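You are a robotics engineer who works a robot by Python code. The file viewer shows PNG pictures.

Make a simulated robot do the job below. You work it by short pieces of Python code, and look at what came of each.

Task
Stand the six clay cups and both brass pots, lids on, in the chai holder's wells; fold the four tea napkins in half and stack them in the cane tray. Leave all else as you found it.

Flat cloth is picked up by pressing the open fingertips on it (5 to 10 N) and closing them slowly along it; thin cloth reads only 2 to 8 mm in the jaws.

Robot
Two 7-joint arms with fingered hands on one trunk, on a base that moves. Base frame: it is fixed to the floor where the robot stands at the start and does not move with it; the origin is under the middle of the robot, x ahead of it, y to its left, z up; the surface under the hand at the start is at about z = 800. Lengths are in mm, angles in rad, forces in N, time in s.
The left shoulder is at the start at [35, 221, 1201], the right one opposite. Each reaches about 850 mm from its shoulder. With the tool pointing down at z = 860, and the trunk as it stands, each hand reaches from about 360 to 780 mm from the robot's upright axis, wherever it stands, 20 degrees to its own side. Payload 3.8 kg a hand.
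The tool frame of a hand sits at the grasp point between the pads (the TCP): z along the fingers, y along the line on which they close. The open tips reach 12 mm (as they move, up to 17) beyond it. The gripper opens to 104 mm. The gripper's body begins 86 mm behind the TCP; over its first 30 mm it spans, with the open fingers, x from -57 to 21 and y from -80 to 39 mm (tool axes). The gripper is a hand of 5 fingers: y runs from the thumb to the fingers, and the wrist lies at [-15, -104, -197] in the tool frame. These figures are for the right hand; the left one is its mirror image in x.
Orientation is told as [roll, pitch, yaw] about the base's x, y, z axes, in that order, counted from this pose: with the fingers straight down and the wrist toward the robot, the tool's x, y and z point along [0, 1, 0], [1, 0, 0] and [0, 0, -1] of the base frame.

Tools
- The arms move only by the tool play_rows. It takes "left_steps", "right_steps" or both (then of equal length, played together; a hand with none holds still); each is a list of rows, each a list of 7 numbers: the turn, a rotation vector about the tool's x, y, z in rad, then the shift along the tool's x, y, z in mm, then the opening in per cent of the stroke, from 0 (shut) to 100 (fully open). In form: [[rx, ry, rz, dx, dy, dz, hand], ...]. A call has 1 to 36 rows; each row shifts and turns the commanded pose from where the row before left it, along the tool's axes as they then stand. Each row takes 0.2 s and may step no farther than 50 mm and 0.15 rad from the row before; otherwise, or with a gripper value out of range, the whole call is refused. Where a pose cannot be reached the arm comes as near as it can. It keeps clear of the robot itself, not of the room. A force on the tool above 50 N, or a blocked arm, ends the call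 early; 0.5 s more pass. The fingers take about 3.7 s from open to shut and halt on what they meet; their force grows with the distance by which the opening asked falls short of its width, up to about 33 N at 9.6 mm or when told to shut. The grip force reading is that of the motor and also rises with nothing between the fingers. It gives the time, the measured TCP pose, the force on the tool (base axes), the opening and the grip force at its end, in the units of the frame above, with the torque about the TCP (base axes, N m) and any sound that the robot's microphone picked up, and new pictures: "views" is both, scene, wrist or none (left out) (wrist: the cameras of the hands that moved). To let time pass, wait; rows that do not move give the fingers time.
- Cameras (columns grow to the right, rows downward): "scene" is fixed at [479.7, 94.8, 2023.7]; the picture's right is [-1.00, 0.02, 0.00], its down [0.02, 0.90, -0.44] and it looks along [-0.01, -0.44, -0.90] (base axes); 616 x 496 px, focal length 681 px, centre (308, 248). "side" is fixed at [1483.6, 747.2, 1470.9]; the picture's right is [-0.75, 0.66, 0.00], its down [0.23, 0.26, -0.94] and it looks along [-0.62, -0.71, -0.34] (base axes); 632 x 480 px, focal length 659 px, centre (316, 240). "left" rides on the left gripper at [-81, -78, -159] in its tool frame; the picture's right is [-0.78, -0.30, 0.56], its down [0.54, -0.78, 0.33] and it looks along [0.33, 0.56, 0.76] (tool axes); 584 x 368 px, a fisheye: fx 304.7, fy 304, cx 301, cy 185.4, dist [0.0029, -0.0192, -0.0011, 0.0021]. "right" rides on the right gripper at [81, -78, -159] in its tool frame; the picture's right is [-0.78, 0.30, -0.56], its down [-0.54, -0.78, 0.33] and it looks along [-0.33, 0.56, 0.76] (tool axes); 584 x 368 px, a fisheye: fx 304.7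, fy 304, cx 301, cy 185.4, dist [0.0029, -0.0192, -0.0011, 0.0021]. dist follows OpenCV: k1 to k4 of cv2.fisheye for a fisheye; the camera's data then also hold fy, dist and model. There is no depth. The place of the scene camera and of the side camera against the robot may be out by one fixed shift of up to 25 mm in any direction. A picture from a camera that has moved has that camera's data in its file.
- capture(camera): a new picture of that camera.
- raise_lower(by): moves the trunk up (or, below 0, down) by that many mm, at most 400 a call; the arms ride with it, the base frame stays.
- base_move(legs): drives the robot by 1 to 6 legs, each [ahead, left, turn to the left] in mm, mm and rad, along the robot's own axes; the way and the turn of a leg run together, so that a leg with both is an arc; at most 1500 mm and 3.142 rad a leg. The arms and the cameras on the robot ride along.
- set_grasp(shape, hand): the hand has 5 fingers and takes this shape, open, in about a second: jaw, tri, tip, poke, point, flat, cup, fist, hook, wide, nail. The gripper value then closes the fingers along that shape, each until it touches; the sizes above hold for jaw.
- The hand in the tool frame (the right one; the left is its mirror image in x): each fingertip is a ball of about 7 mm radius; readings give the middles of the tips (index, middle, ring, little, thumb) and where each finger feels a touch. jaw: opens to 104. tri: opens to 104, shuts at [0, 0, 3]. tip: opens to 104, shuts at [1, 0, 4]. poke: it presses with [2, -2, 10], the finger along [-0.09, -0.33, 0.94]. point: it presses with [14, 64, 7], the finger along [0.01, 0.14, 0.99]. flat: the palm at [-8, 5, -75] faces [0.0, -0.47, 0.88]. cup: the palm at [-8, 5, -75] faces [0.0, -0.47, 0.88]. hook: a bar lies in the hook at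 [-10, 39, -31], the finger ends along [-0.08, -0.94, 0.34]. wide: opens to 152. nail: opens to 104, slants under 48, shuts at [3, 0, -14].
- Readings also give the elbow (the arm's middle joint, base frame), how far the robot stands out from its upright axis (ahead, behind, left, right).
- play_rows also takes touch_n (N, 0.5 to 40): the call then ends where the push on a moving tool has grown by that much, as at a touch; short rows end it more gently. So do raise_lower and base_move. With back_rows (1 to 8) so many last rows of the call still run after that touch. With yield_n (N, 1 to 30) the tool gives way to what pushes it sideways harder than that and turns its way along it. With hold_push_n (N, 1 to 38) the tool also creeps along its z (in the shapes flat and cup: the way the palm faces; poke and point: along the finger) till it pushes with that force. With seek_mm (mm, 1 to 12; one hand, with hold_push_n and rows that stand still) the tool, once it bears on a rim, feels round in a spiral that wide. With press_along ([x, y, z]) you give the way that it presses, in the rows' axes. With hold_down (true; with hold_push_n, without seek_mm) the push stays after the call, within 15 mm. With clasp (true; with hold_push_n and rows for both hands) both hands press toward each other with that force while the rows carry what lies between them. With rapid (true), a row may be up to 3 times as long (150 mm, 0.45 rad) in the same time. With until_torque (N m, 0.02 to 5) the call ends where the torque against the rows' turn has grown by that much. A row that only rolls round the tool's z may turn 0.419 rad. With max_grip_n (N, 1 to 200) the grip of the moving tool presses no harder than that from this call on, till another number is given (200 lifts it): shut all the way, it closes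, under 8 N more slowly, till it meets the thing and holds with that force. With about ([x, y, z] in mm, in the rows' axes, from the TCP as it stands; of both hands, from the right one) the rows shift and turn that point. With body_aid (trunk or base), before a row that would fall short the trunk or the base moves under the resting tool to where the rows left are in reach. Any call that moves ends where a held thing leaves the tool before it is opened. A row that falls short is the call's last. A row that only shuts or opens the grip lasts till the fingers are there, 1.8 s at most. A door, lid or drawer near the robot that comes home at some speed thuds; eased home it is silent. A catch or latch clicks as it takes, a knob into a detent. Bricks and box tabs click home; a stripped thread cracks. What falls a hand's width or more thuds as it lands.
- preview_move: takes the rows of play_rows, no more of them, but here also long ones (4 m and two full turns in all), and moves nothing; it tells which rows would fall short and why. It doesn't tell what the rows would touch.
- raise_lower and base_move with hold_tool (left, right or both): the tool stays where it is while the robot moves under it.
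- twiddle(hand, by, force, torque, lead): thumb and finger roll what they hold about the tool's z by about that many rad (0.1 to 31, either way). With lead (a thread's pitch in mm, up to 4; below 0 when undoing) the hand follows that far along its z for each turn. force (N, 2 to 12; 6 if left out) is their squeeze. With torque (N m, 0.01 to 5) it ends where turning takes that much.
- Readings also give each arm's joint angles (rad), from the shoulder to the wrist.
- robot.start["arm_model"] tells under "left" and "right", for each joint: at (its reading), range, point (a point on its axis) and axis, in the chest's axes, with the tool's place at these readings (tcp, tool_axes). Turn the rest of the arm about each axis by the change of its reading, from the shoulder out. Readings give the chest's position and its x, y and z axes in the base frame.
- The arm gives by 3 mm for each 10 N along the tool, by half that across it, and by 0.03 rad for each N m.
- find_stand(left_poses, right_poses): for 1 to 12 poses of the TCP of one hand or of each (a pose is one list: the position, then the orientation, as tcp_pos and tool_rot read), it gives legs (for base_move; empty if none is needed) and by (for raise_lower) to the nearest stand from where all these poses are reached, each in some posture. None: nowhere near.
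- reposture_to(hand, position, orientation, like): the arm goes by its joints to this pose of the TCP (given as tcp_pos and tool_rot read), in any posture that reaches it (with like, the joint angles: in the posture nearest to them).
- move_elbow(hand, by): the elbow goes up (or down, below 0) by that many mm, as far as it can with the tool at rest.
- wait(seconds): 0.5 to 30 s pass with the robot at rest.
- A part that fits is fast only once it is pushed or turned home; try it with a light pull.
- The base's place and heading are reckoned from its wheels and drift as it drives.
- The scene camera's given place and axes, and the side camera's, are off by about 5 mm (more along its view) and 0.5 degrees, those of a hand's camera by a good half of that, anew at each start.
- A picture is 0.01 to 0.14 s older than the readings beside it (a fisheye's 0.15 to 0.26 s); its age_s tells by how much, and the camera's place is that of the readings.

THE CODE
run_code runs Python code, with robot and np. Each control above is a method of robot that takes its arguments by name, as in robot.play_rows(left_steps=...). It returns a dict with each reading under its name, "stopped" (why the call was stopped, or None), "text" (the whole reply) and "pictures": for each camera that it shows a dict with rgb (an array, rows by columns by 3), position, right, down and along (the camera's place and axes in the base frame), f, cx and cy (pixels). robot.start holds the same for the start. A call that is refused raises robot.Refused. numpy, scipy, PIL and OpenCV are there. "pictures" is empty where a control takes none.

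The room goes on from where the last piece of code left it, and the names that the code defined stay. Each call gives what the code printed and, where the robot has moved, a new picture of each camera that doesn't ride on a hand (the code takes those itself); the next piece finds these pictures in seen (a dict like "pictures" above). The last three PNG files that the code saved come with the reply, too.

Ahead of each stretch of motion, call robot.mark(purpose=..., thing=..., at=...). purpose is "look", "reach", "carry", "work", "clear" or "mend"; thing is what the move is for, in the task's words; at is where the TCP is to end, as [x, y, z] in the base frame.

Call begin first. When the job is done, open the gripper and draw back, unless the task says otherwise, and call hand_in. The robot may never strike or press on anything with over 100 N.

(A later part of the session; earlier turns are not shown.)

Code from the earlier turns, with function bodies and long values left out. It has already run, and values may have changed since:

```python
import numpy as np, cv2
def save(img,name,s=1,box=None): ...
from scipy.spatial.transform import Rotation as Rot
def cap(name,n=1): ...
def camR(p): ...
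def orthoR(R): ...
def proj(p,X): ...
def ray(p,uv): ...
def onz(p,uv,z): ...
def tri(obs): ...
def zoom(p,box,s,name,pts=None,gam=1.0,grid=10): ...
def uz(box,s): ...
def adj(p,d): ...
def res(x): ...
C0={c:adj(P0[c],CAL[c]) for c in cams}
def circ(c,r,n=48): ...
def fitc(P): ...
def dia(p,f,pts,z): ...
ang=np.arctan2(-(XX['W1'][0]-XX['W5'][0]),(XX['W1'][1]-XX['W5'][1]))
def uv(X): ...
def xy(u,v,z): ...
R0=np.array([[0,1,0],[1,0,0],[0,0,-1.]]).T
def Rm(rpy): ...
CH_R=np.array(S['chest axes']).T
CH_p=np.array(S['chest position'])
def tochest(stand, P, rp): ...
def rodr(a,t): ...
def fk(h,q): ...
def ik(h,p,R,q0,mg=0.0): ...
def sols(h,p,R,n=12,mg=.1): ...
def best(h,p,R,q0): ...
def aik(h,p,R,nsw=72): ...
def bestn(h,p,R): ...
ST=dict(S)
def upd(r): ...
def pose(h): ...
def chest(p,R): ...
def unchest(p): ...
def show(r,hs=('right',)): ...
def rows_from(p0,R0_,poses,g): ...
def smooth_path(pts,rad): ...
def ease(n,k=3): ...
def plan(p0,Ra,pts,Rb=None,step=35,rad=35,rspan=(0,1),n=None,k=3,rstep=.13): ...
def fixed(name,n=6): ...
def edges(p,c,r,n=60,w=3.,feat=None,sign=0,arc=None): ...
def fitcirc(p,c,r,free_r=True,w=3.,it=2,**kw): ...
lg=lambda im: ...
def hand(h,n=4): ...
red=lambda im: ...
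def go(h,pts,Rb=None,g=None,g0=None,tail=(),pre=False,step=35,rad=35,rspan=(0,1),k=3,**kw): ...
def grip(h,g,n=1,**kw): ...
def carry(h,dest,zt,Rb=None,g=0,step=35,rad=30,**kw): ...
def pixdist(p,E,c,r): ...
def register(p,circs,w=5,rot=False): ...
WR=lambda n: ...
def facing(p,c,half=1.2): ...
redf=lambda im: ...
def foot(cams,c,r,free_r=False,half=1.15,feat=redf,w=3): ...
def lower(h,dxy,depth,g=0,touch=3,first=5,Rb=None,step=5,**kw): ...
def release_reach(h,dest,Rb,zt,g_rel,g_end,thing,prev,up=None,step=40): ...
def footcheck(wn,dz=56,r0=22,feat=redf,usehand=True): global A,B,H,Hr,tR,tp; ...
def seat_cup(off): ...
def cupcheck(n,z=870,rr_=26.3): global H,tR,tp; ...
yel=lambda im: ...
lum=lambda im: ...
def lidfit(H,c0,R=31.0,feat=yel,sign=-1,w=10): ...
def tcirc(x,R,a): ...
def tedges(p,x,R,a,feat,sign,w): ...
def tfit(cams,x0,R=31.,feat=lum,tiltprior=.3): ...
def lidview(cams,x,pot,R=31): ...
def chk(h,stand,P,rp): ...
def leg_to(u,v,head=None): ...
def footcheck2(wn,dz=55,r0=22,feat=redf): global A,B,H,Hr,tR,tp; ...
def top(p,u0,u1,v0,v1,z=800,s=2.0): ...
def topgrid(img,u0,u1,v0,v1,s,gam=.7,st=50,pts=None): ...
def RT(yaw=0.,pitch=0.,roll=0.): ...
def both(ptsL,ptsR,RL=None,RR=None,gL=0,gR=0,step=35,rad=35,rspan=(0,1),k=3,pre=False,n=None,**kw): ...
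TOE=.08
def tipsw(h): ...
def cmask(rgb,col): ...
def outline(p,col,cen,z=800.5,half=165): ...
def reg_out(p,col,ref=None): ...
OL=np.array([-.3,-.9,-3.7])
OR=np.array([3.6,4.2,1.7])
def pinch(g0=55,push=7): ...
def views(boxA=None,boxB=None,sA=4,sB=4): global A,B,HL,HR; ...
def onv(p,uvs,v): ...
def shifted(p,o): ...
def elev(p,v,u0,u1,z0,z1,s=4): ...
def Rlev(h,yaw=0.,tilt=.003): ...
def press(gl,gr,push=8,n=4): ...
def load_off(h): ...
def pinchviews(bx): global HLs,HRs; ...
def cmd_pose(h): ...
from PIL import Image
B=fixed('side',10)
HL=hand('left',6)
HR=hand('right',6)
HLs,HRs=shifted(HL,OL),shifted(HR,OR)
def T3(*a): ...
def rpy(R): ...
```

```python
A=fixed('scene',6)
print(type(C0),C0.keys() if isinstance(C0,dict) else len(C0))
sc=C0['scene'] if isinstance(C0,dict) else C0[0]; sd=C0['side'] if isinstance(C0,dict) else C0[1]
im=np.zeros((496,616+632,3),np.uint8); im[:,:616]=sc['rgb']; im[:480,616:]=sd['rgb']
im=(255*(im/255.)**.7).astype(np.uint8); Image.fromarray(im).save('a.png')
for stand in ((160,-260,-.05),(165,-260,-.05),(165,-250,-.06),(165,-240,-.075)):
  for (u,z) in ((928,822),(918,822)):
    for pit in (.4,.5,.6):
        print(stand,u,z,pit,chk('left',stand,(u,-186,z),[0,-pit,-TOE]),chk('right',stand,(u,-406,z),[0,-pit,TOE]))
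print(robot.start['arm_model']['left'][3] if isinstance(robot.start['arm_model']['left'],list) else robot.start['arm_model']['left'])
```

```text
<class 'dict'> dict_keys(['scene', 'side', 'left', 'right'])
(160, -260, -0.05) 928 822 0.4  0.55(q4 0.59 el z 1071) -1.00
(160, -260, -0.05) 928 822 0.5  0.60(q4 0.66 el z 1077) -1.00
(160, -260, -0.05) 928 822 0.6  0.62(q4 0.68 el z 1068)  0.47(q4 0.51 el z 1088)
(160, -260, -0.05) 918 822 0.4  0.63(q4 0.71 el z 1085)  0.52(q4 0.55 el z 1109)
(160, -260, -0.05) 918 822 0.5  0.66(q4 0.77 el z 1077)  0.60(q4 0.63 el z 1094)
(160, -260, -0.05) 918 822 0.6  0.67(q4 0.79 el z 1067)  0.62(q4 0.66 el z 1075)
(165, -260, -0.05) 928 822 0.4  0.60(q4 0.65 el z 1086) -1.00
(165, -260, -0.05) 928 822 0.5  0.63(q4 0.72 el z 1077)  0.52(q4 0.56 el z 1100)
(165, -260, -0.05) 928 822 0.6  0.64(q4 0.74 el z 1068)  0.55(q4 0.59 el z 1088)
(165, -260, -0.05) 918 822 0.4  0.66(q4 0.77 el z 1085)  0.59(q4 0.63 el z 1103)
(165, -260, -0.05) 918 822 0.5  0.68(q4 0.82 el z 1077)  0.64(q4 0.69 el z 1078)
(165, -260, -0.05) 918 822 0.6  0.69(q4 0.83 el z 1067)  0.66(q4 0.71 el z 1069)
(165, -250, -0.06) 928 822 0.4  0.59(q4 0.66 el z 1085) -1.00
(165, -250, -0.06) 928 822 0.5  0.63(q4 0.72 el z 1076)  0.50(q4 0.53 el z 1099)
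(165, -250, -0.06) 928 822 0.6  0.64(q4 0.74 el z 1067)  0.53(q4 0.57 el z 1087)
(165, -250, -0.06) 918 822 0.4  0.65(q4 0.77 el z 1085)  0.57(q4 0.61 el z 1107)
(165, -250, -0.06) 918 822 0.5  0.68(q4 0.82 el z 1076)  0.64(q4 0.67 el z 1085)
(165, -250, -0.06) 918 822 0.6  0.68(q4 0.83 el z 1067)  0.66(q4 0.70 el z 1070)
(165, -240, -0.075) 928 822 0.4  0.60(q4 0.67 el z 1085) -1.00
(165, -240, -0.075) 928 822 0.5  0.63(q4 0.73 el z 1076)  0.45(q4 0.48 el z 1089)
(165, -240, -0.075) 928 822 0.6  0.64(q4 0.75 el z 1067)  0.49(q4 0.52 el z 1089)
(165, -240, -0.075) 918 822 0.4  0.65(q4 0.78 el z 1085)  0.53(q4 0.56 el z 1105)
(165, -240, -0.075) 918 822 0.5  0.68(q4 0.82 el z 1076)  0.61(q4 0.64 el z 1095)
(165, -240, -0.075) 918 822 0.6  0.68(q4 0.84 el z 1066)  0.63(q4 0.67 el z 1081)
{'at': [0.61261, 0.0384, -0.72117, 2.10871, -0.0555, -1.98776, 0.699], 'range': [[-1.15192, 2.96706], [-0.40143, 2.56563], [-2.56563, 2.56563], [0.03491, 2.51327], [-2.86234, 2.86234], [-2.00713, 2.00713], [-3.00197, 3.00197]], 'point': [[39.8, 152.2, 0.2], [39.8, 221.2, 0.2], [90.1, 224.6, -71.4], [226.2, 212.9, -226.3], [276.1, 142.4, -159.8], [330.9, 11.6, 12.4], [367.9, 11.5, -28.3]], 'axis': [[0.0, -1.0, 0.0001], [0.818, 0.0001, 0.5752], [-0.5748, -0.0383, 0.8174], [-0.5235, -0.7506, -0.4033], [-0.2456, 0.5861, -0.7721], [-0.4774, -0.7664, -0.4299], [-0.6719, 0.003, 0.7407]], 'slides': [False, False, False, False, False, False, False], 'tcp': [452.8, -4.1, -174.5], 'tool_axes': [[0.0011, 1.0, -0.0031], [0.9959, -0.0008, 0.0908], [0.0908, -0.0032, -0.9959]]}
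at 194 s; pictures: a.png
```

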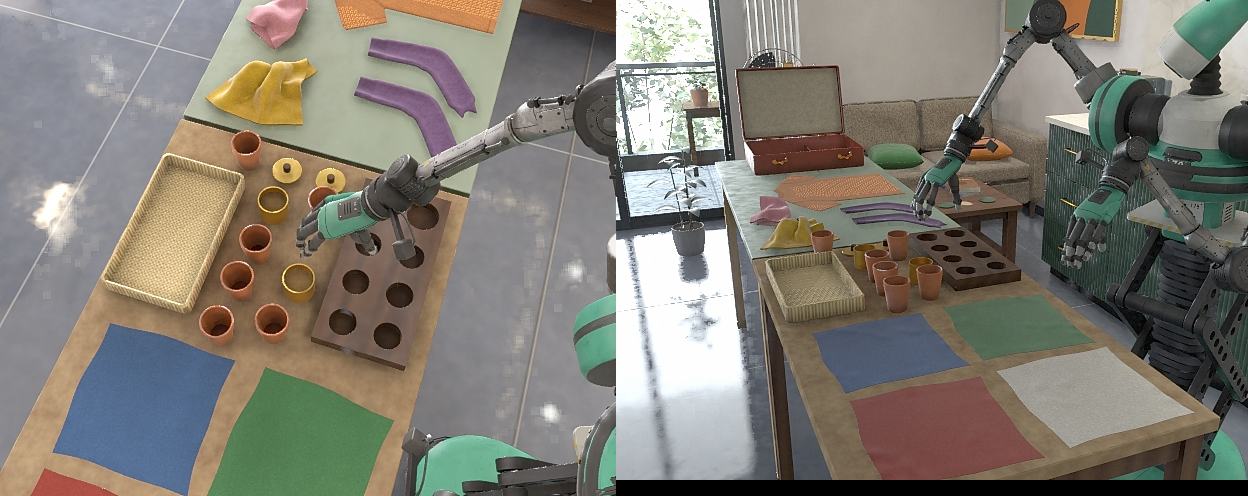

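```python
def pre_drive(P,R,stand):
    "pose that, after driving to stand (u,v,head), is P,R"
    x0,y0,h0=ST['robot x, y, heading']; s=xy(stand[0],stand[1],0); Rz=Rot.from_euler('z',h0-(ang+stand[2])).as_matrix()
    return np.array([x0,y0,0])+Rz@(P-s),Rz@R
TS=(162,-262,-0.02)
pl,Rl=pre_drive(xy(818,-296+110,1000)-xy(*OL)*[1,1,0],RT(-TOE,.2),TS); pr,Rr=pre_drive(xy(818,-296-108,997)-xy(*OR)*[1,1,0],RT(TOE,.2),TS)
print(uv(pl),uv(pr),np.linalg.norm(pl-pr),np.linalg.norm(pose('left')[0]-pose('right')[0]))
print(both([pl],[pr],Rl,Rr,pre=True,step=18))
print(leg_to(TS[0],TS[1],ang+TS[2]))
```

```text
[ 804.312   98.032 1000.   ] [ 808.103 -125.07   997.   ] 223.1542515839662 223.7966264267627
(6, 'every row is in reach\nleft fingertips at the last pose, as now bent (base frame): [[797.0, -180.0, 1000.0], [781.0, -163.0, 1058.0], [784.0, -146.0, 1063.0], [786.0, -134.0, 1068.0], [784.0, -174.0, 998.0]]\nright fingertips at the last pose, as now bent (base frame): [[725.0, -387.0, 994.0], [704.0, -393.0, 1054.0], [696.0, -408.0, 1059.0], [691.0, -420.0, 1065.0], [713.0, -387.0, 994.0]]')
[11.668584505834577, -260.5399701511012, -0.0344713776937447]
at 194 s; pictures: scene, side
```

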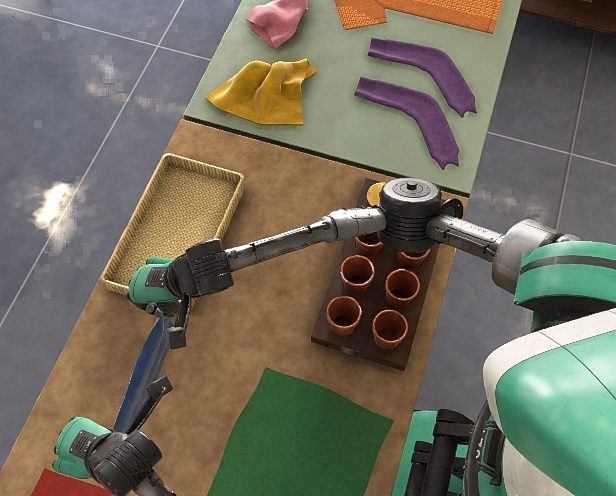

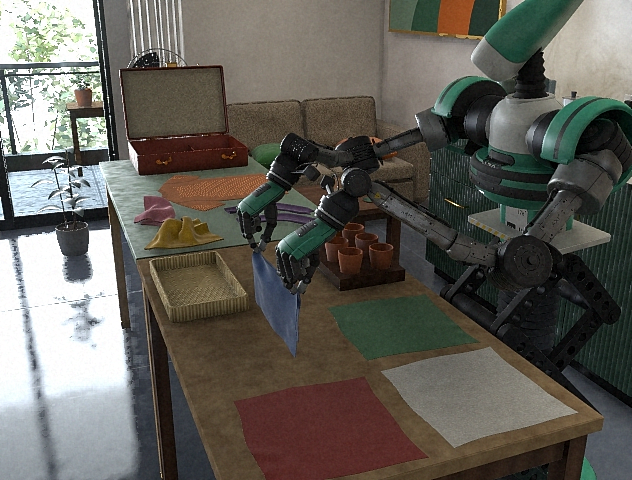

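```python
pl[2]=1004; pr[2]=997
robot.mark(purpose='carry',thing='blue tea napkin',at=[float(x) for x in xy(818,-296,1000)])
r=both([pl],[pr],Rl,Rr,step=18)
if not r['stopped']:
    r=upd(robot.base_move(legs=[leg_to(TS[0],TS[1],ang+TS[2])])); show(r,('left','right')); print(r['robot x, y, heading'],uv(np.r_[r['robot x, y, heading'][:2],0]))
    print(uv(pose('left')[0]),uv(pose('right')[0]))
views((60,130,260,340),(130,190,330,350),4,4)
```

```text
t 195.5 stopped: None
  left [791.0, -176.0, 1004.3] [-0.004, -0.196, -0.384] F [0.1, -0.4, -0.2] T [-0.01, 0.0, -0.01] w 6.0 g 22.3 q [ 0.92  0.19 -0.52  1.5   0.2  -1.38  0.46] el [476.9, 113.1, 1024.1]
  right [719.4, -388.3, 996.8] [0.005, -0.202, -0.229] F [-0.6, 0.5, 0.0] T [-0.04, -0.06, -0.01] w 3.8 g 21.9 q [ 1.14  0.57 -0.92  1.54  0.6  -1.18  0.68] el [276.0, -477.1, 1086.0]
   {"left joints allow a turn about the tool's z of": [1.745, -1.571], "right joints allow a turn about the tool's z of": [1.745, -1.571]}
t 198.2 stopped: None
  left [706.1, -452.6, 1004.3] [-0.003, -0.195, -0.426] F [-0.4, -0.2, -0.1] T [0.0, -0.06, 0.02] w 6.0 g 21.8 q [ 0.92  0.19 -0.52  1.5   0.2  -1.38  0.46] el [405.1, -151.0, 1024.1]
  right [625.7, -661.3, 997.2] [0.0, -0.204, -0.269] F [-0.3, 0.3, 0.1] T [-0.02, -0.02, 0.0] w 3.8 g 22.3 q [ 1.14  0.57 -0.93  1.54  0.6  -1.18  0.68] el [180.2, -732.0, 1087.0]
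[59.8, -298.2, -0.374] [ 155.946 -261.113    0.   ]
[ 816.705 -190.831 1004.3  ] [ 810.612 -414.399  997.2  ]
at 198 s; pictures: scene, side, a.png, b.png, c.png
```

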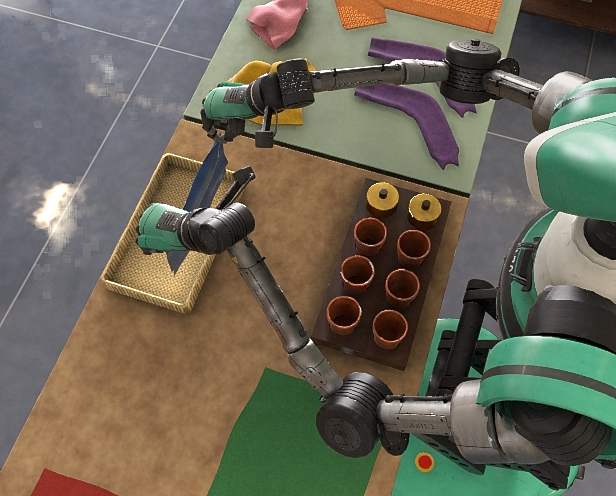

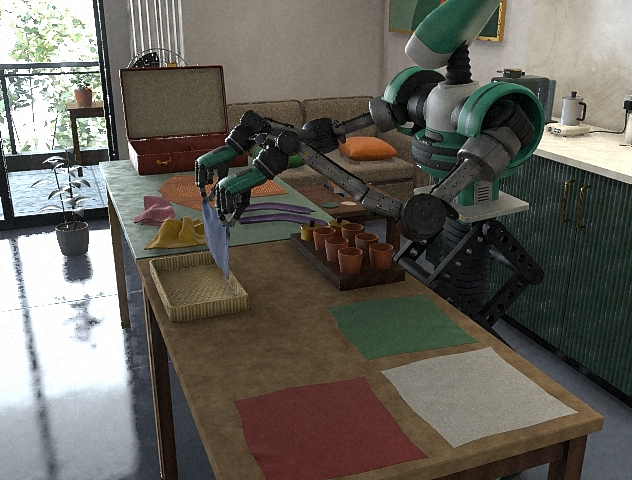

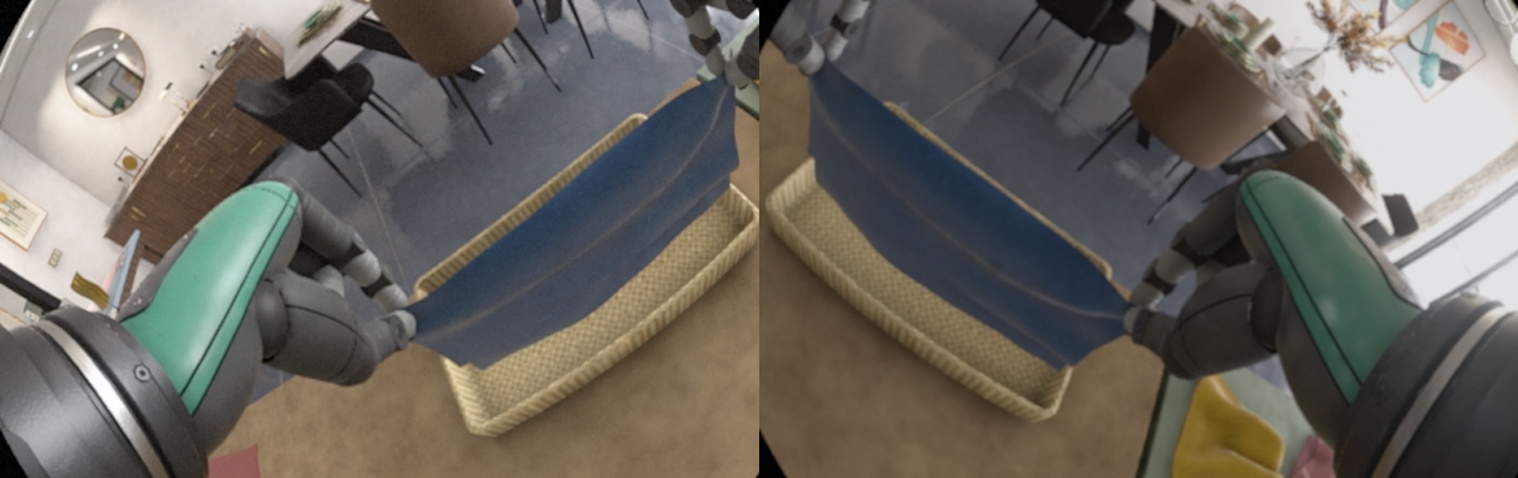

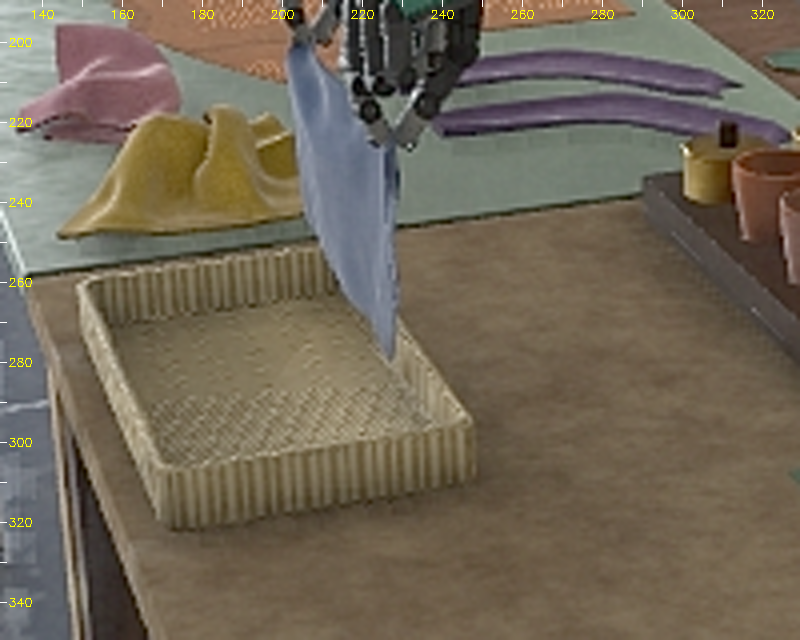

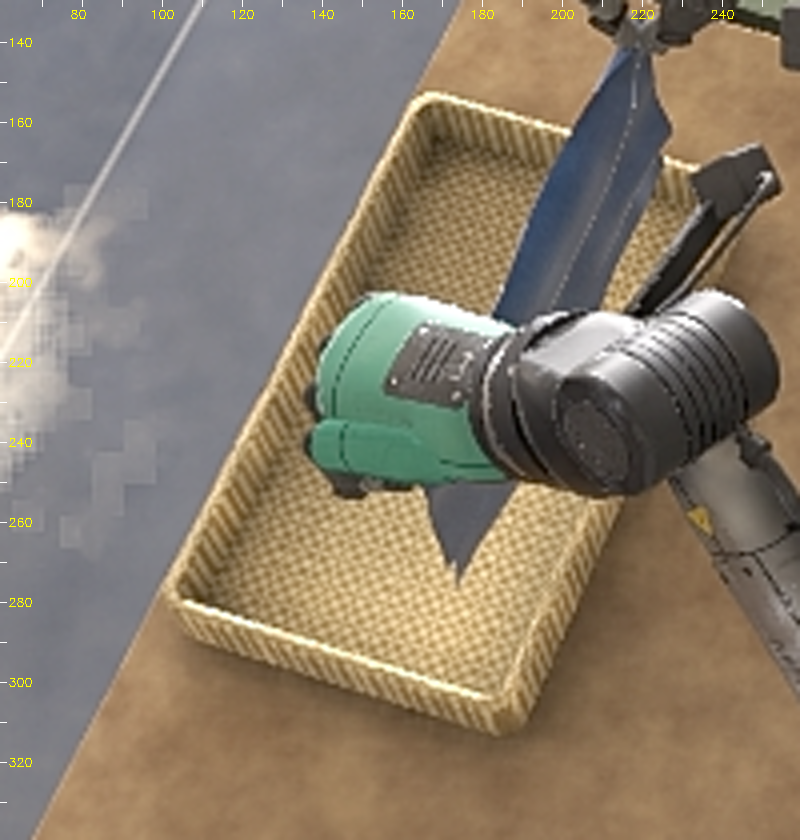

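```python
bx=(770,1000,-480,-110)
HLs,HRs=shifted(HL,OL),shifted(HR,OR)
Image.fromarray(np.vstack([np.hstack([topgrid(top(p_,*bx,z=836,s=2),*bx,2) for p_ in pp]) for pp in ((HLs,HRs),(C0['scene'],B))])).save('a.png')
zoom(HL,(300,20,584,345),3,'b.png',gam=.55)
zoom(HR,(0,20,320,335),3,'c.png',gam=.55)
```

```text
at 198 s; pictures: a.png, b.png, c.png
```

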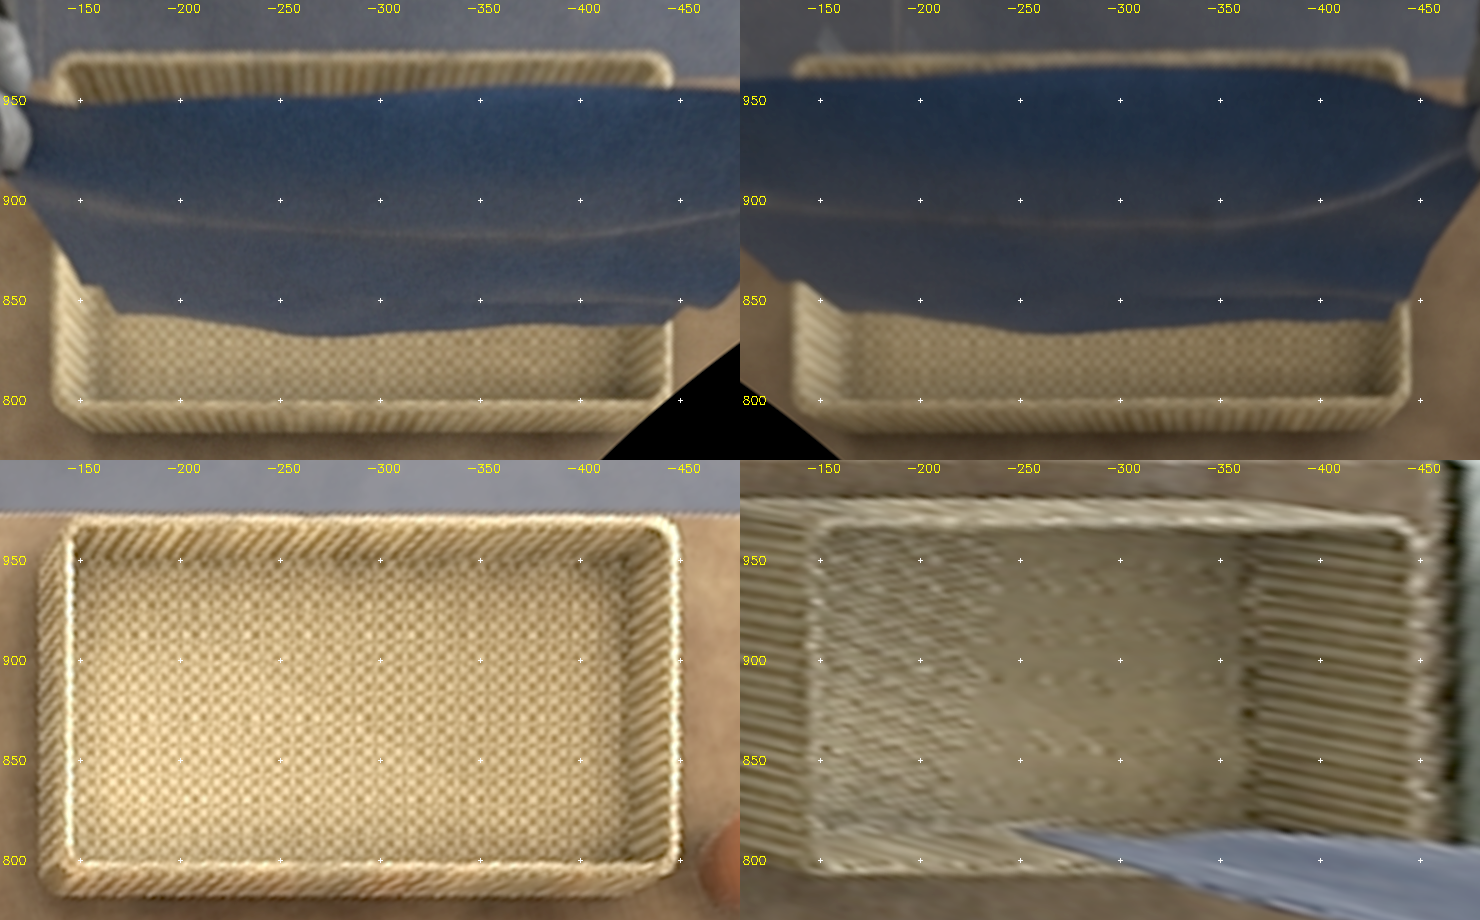

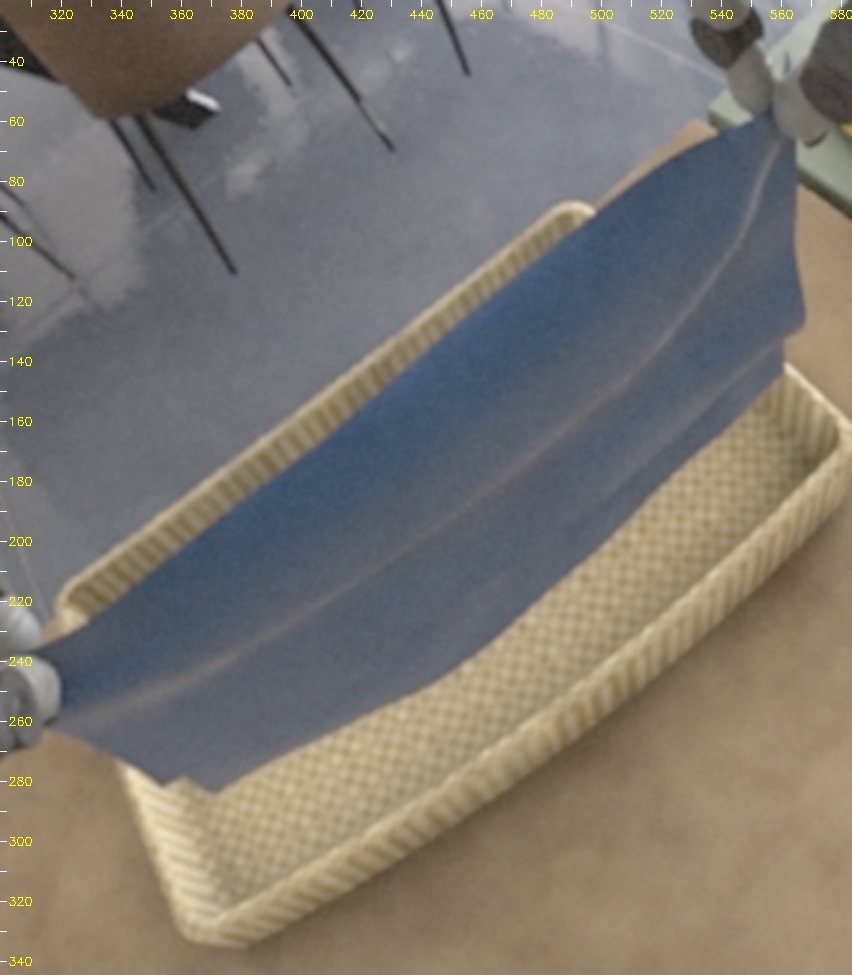

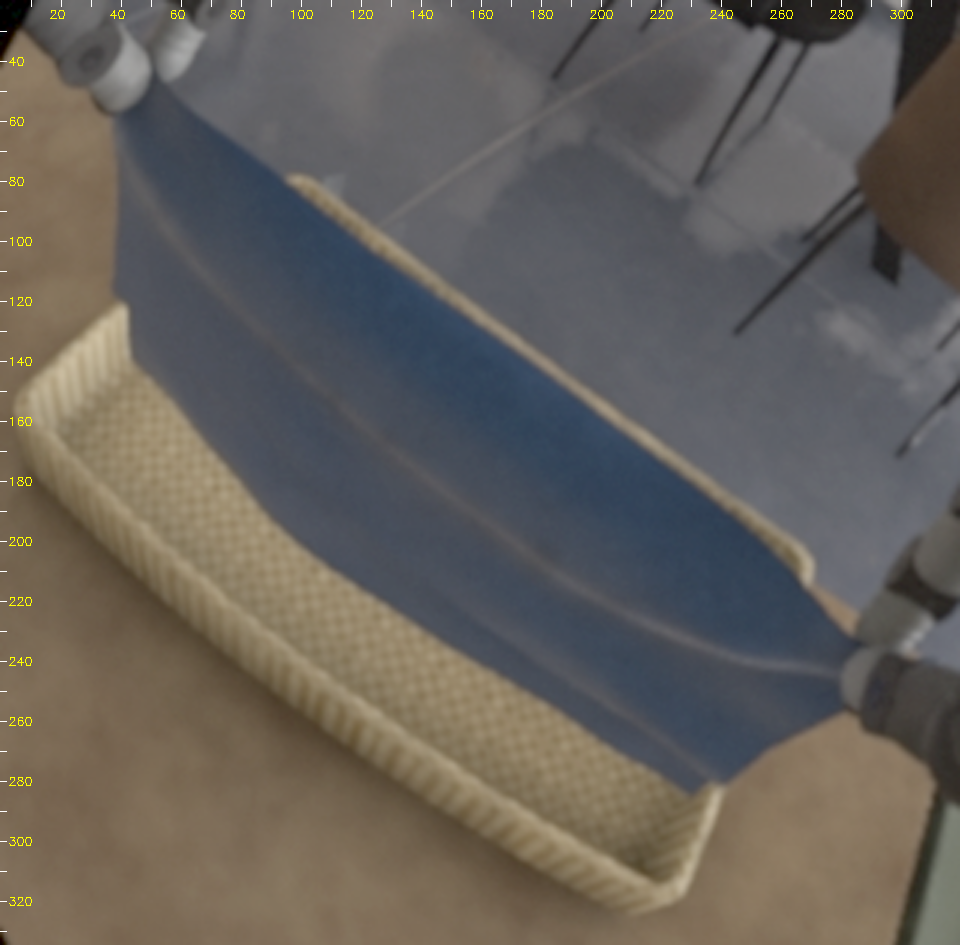

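```python
OL=np.array(OL)+[-2,-5,0]; OR=np.array(OR)+[-2,-5,0]
HLs,HRs=shifted(HL,OL),shifted(HR,OR)
for nm,a in dict(Lfar=[(A,(174,276)),(B,(227,280)),(HRs,(43.5,139)),(HLs,(370.5,284))],Lnear=[(A,(171.5,273)),(HRs,(38,120)),(HLs,(353.5,281.5))],Rfar=[(HLs,(560.5,144)),(HRs,(230,284.5))],Rnear=[(A,(227.5,163)),(HLs,(567.5,127)),(HRs,(240,281))],mid=[(HLs,(447,246)),(HRs,(92,193))]).items():
    r=tri(a); print(nm,r[1], uv(r[0]))
print(uv(pose('left')[0])+OL,uv(pose('right')[0])+OR)
B=fixed('side',10);zoom(B,(185,185,255,300),8,'a.png',gam=.7)
```

```text
Lfar [array([0. , 0.4]), array([ 0.5, -0.1]), array([ 0.4, -0.3]), array([ 0.3, -1. ])] [ 829.751 -182.707  864.072]
Lnear [array([0.1, 0.2]), array([ 0.2, -0.9]), array([0.9, 0.2])] [ 826.676 -177.174  892.81 ]
Rfar [array([-0.4, -0.7]), array([-0.5,  0.7])] [ 823.06  -428.538  865.938]
Rnear [array([ 0.3, -0.4]), array([-1.3, -0.2]), array([-0.5,  0.7])] [ 811.414 -422.382  908.351]
mid [array([-0.6, -1.1]), array([-0.8,  1. ])] [ 815.558 -267.494  871.771]
[ 814.405 -196.731 1000.6  ] [ 812.212 -415.199  998.9  ]
at 198 s; pictures: a.png
```

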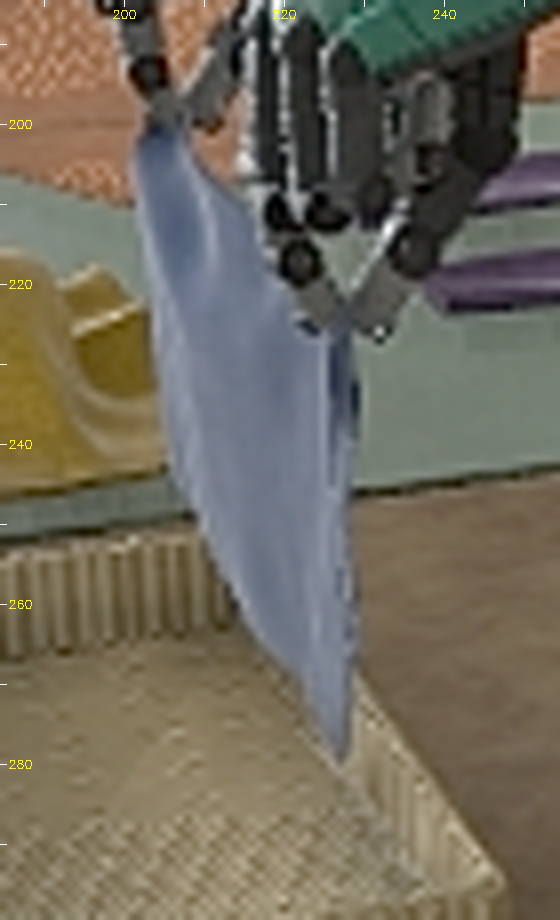

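```python
def TL(u,v,z): return xy(*(np.array([u,v,z],float)-OL))
def TR(u,v,z): return xy(*(np.array([u,v,z],float)-OR))
vl,vr=-189,-407.5
robot.mark(purpose='carry',thing='blue tea napkin',at=[float(x) for x in xy(915,-296,825)])
r=both([TL(810,vl,952),TL(836,vl,927)],[TR(813,vr,949),TR(839,vr,924)],RT(-TOE,.22),RT(TOE,.22),step=10,rad=8)
views((90,130,260,320),(150,200,270,330),4,6)
```

```text
t 201.2 stopped: None
  left [728.9, -453.0, 930.5] [0.002, -0.221, -0.422] F [-0.3, -0.4, -0.1] T [0.01, -0.04, 0.04] w 6.0 g 21.8 q [ 0.85  0.22 -0.57  1.37  0.17 -1.15  0.49] el [394.0, -142.0, 1009.1]
  right [653.3, -663.1, 922.2] [-0.003, -0.22, -0.26] F [-0.2, 0.4, -0.2] T [-0.02, -0.02, 0.0] w 3.8 g 22.3 q [ 1.06  0.48 -0.97  1.34  0.5  -0.98  0.67] el [189.1, -709.0, 1063.8]
   {"left joints allow a turn about the tool's z of": [1.571, -1.396], "right joints allow a turn about the tool's z of": [1.571, -1.396]}
at 202 s; pictures: scene, side, a.png, b.png, c.png
```

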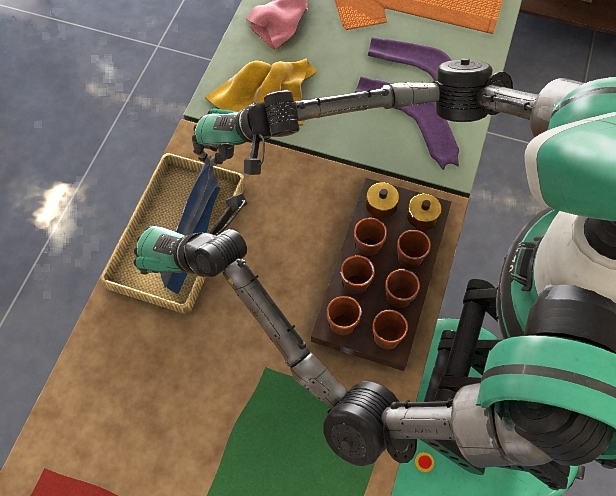

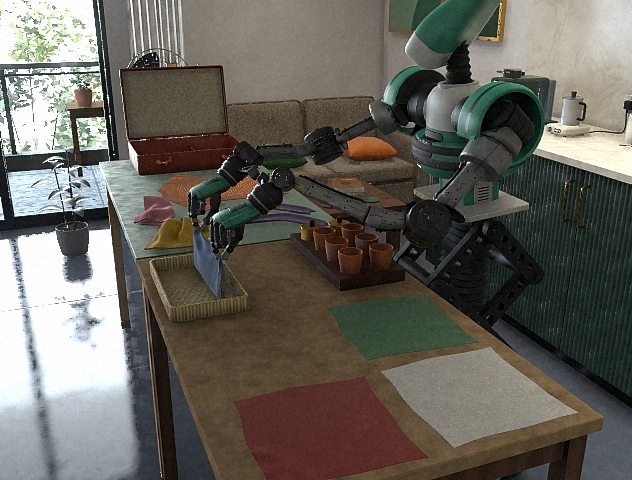

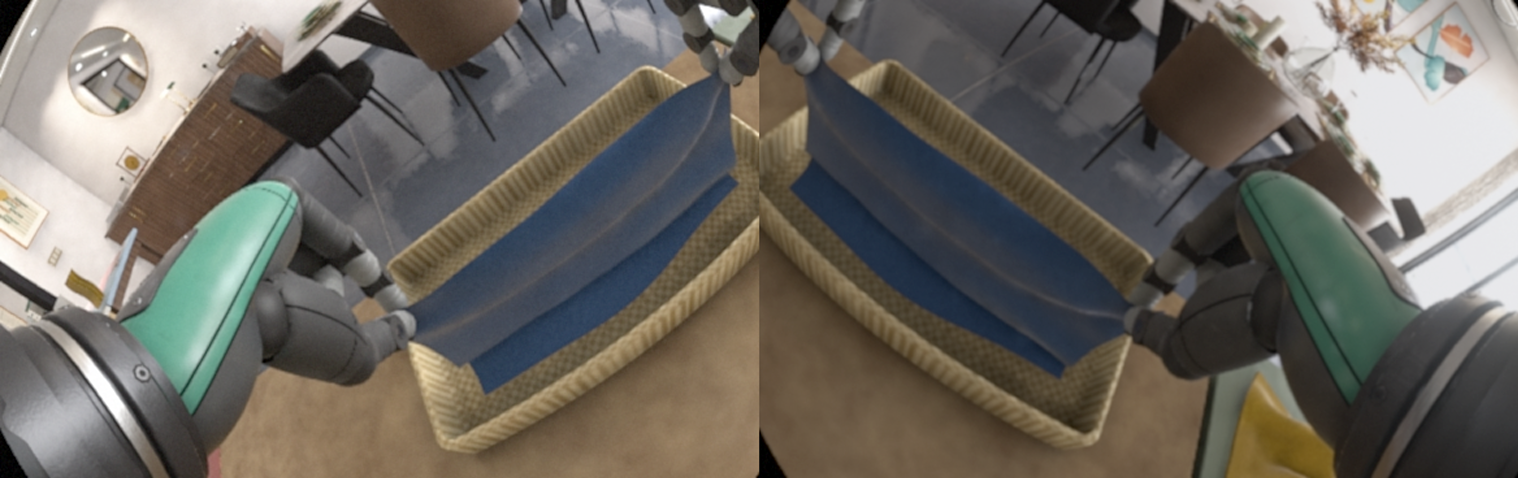

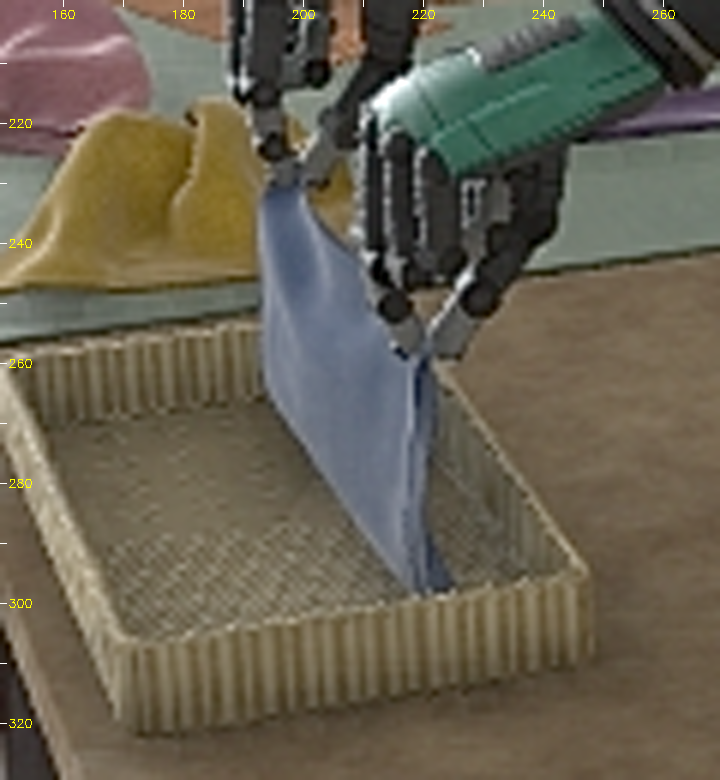

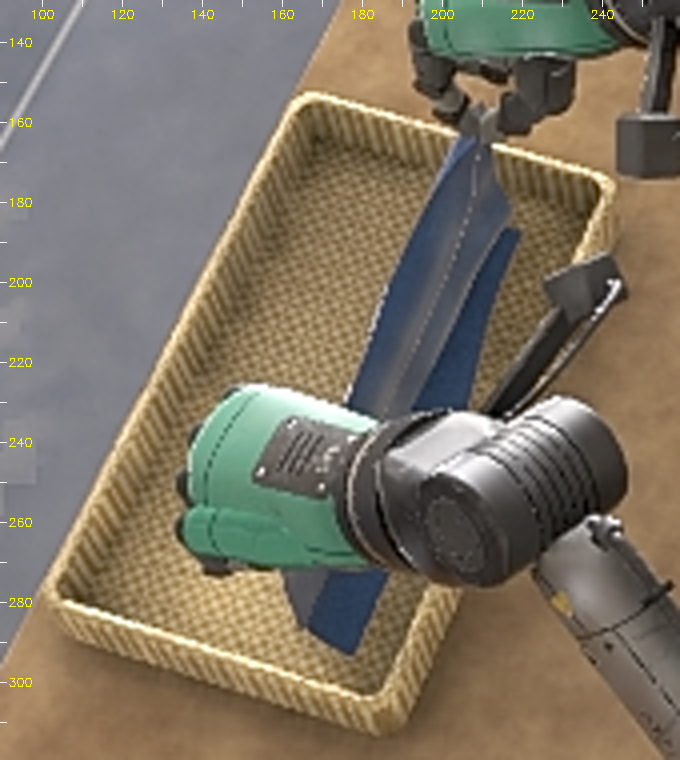

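```python
HLs,HRs=shifted(HL,OL),shifted(HR,OR)
bx=(790,980,-460,-130)
Image.fromarray(np.vstack([np.hstack([topgrid(top(p_,*bx,z=807,s=2),*bx,2,st=25) for p_ in pp]) for pp in ((HLs,HRs),(A,B))])).save('a.png')
for nm,a in dict(Lfar=[(A,(178,293.5)),(HRs,((791-759)/1.3,187/1.3)),(HLs,(488/1.3,394/1.3))],Lnear=[(A,(166,287)),(HRs,((807-759)/1.3,153/1.3)),(HLs,(456/1.3,364/1.3))],Rfar=[(A,(220,187.5)),(HLs,(738/1.3,182/1.3)),(HRs,((1062-759)/1.3,377/1.3))],Rnear=[(A,(217.5,183)),(HLs,(734/1.3,168/1.3)),(HRs,((1072-759)/1.3,365/1.3))]).items():
    r=tri(a); print(nm,r[1], uv(r[0]))
```

```text
Lfar [array([ 0.2, -0. ]), array([-0.2,  1.3]), array([-1.6, -0.8])] [ 828.736 -173.709  803.169]
Lnear [array([-0.3,  0.1]), array([-0.3, -1.8]), array([2.3, 0.4])] [ 849.227 -170.855  825.791]
Rfar [array([-0. , -0.6]), array([-1. , -0.6]), array([-1.4,  1.2])] [ 839.399 -419.899  807.786]
Rnear [array([-0.2, -0. ]), array([-1., -2.]), array([-1.7,  2. ])] [ 841.937 -417.168  826.161]
at 202 s; pictures: a.png
```

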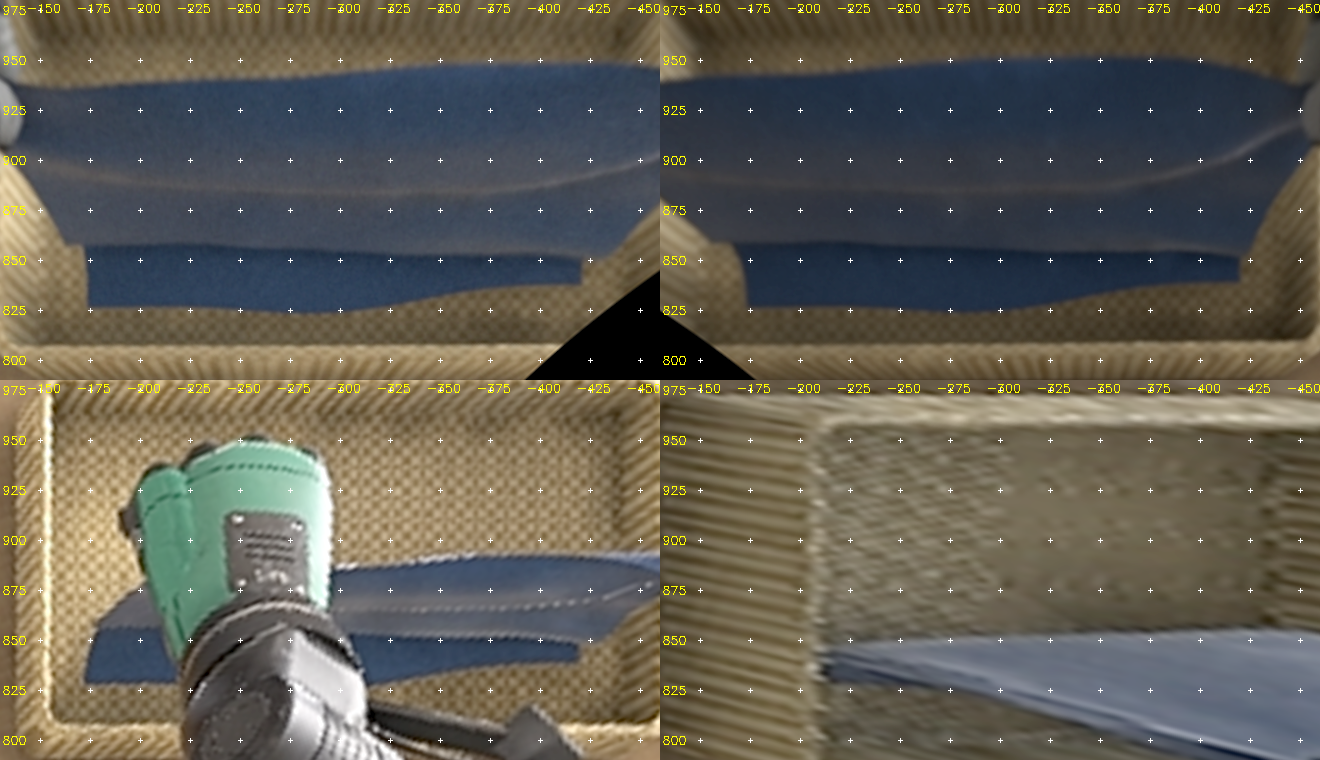

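```python
r=both([TL(813,vl,921),TL(811,vl,905)],[TR(822,vr,919),TR(821,vr,902)],RT(-TOE,.24),RT(TOE,.24),step=8,rad=8)
views((90,130,260,320),(150,200,270,330),4,6)
def trayviews(z=807,bx=(790,980,-460,-130),name='c.png'):
    global HLs,HRs
    HLs,HRs=shifted(HL,OL),shifted(HR,OR)
    Image.fromarray(np.vstack([np.hstack([topgrid(top(p_,*bx,z=z,s=2),*bx,2,st=50) for p_ in pp]) for pp in ((HLs,HRs),(A,B))])).save(name)
trayviews()
```

```text
t 203.6 stopped: None
  left [705.8, -444.4, 908.2] [0.0, -0.243, -0.421] F [-0.6, -0.6, 0.1] T [0.04, -0.05, 0.06] w 6.0 g 22.1 q [ 0.74  0.25 -0.58  1.49  0.12 -1.14  0.54] el [376.1, -122.8, 988.0]
  right [636.1, -656.8, 900.2] [0.002, -0.236, -0.26] F [-0.5, 0.2, 0.1] T [0.01, -0.03, 0.03] w 3.8 g 22.2 q [ 0.99  0.52 -0.97  1.43  0.43 -0.96  0.73] el [170.0, -714.2, 1049.1]
   {"left joints allow a turn about the tool's z of": [1.745, -1.745], "right joints allow a turn about the tool's z of": [1.745, -1.571]}
at 204 s; pictures: scene, side, a.png, b.png, c.png
```

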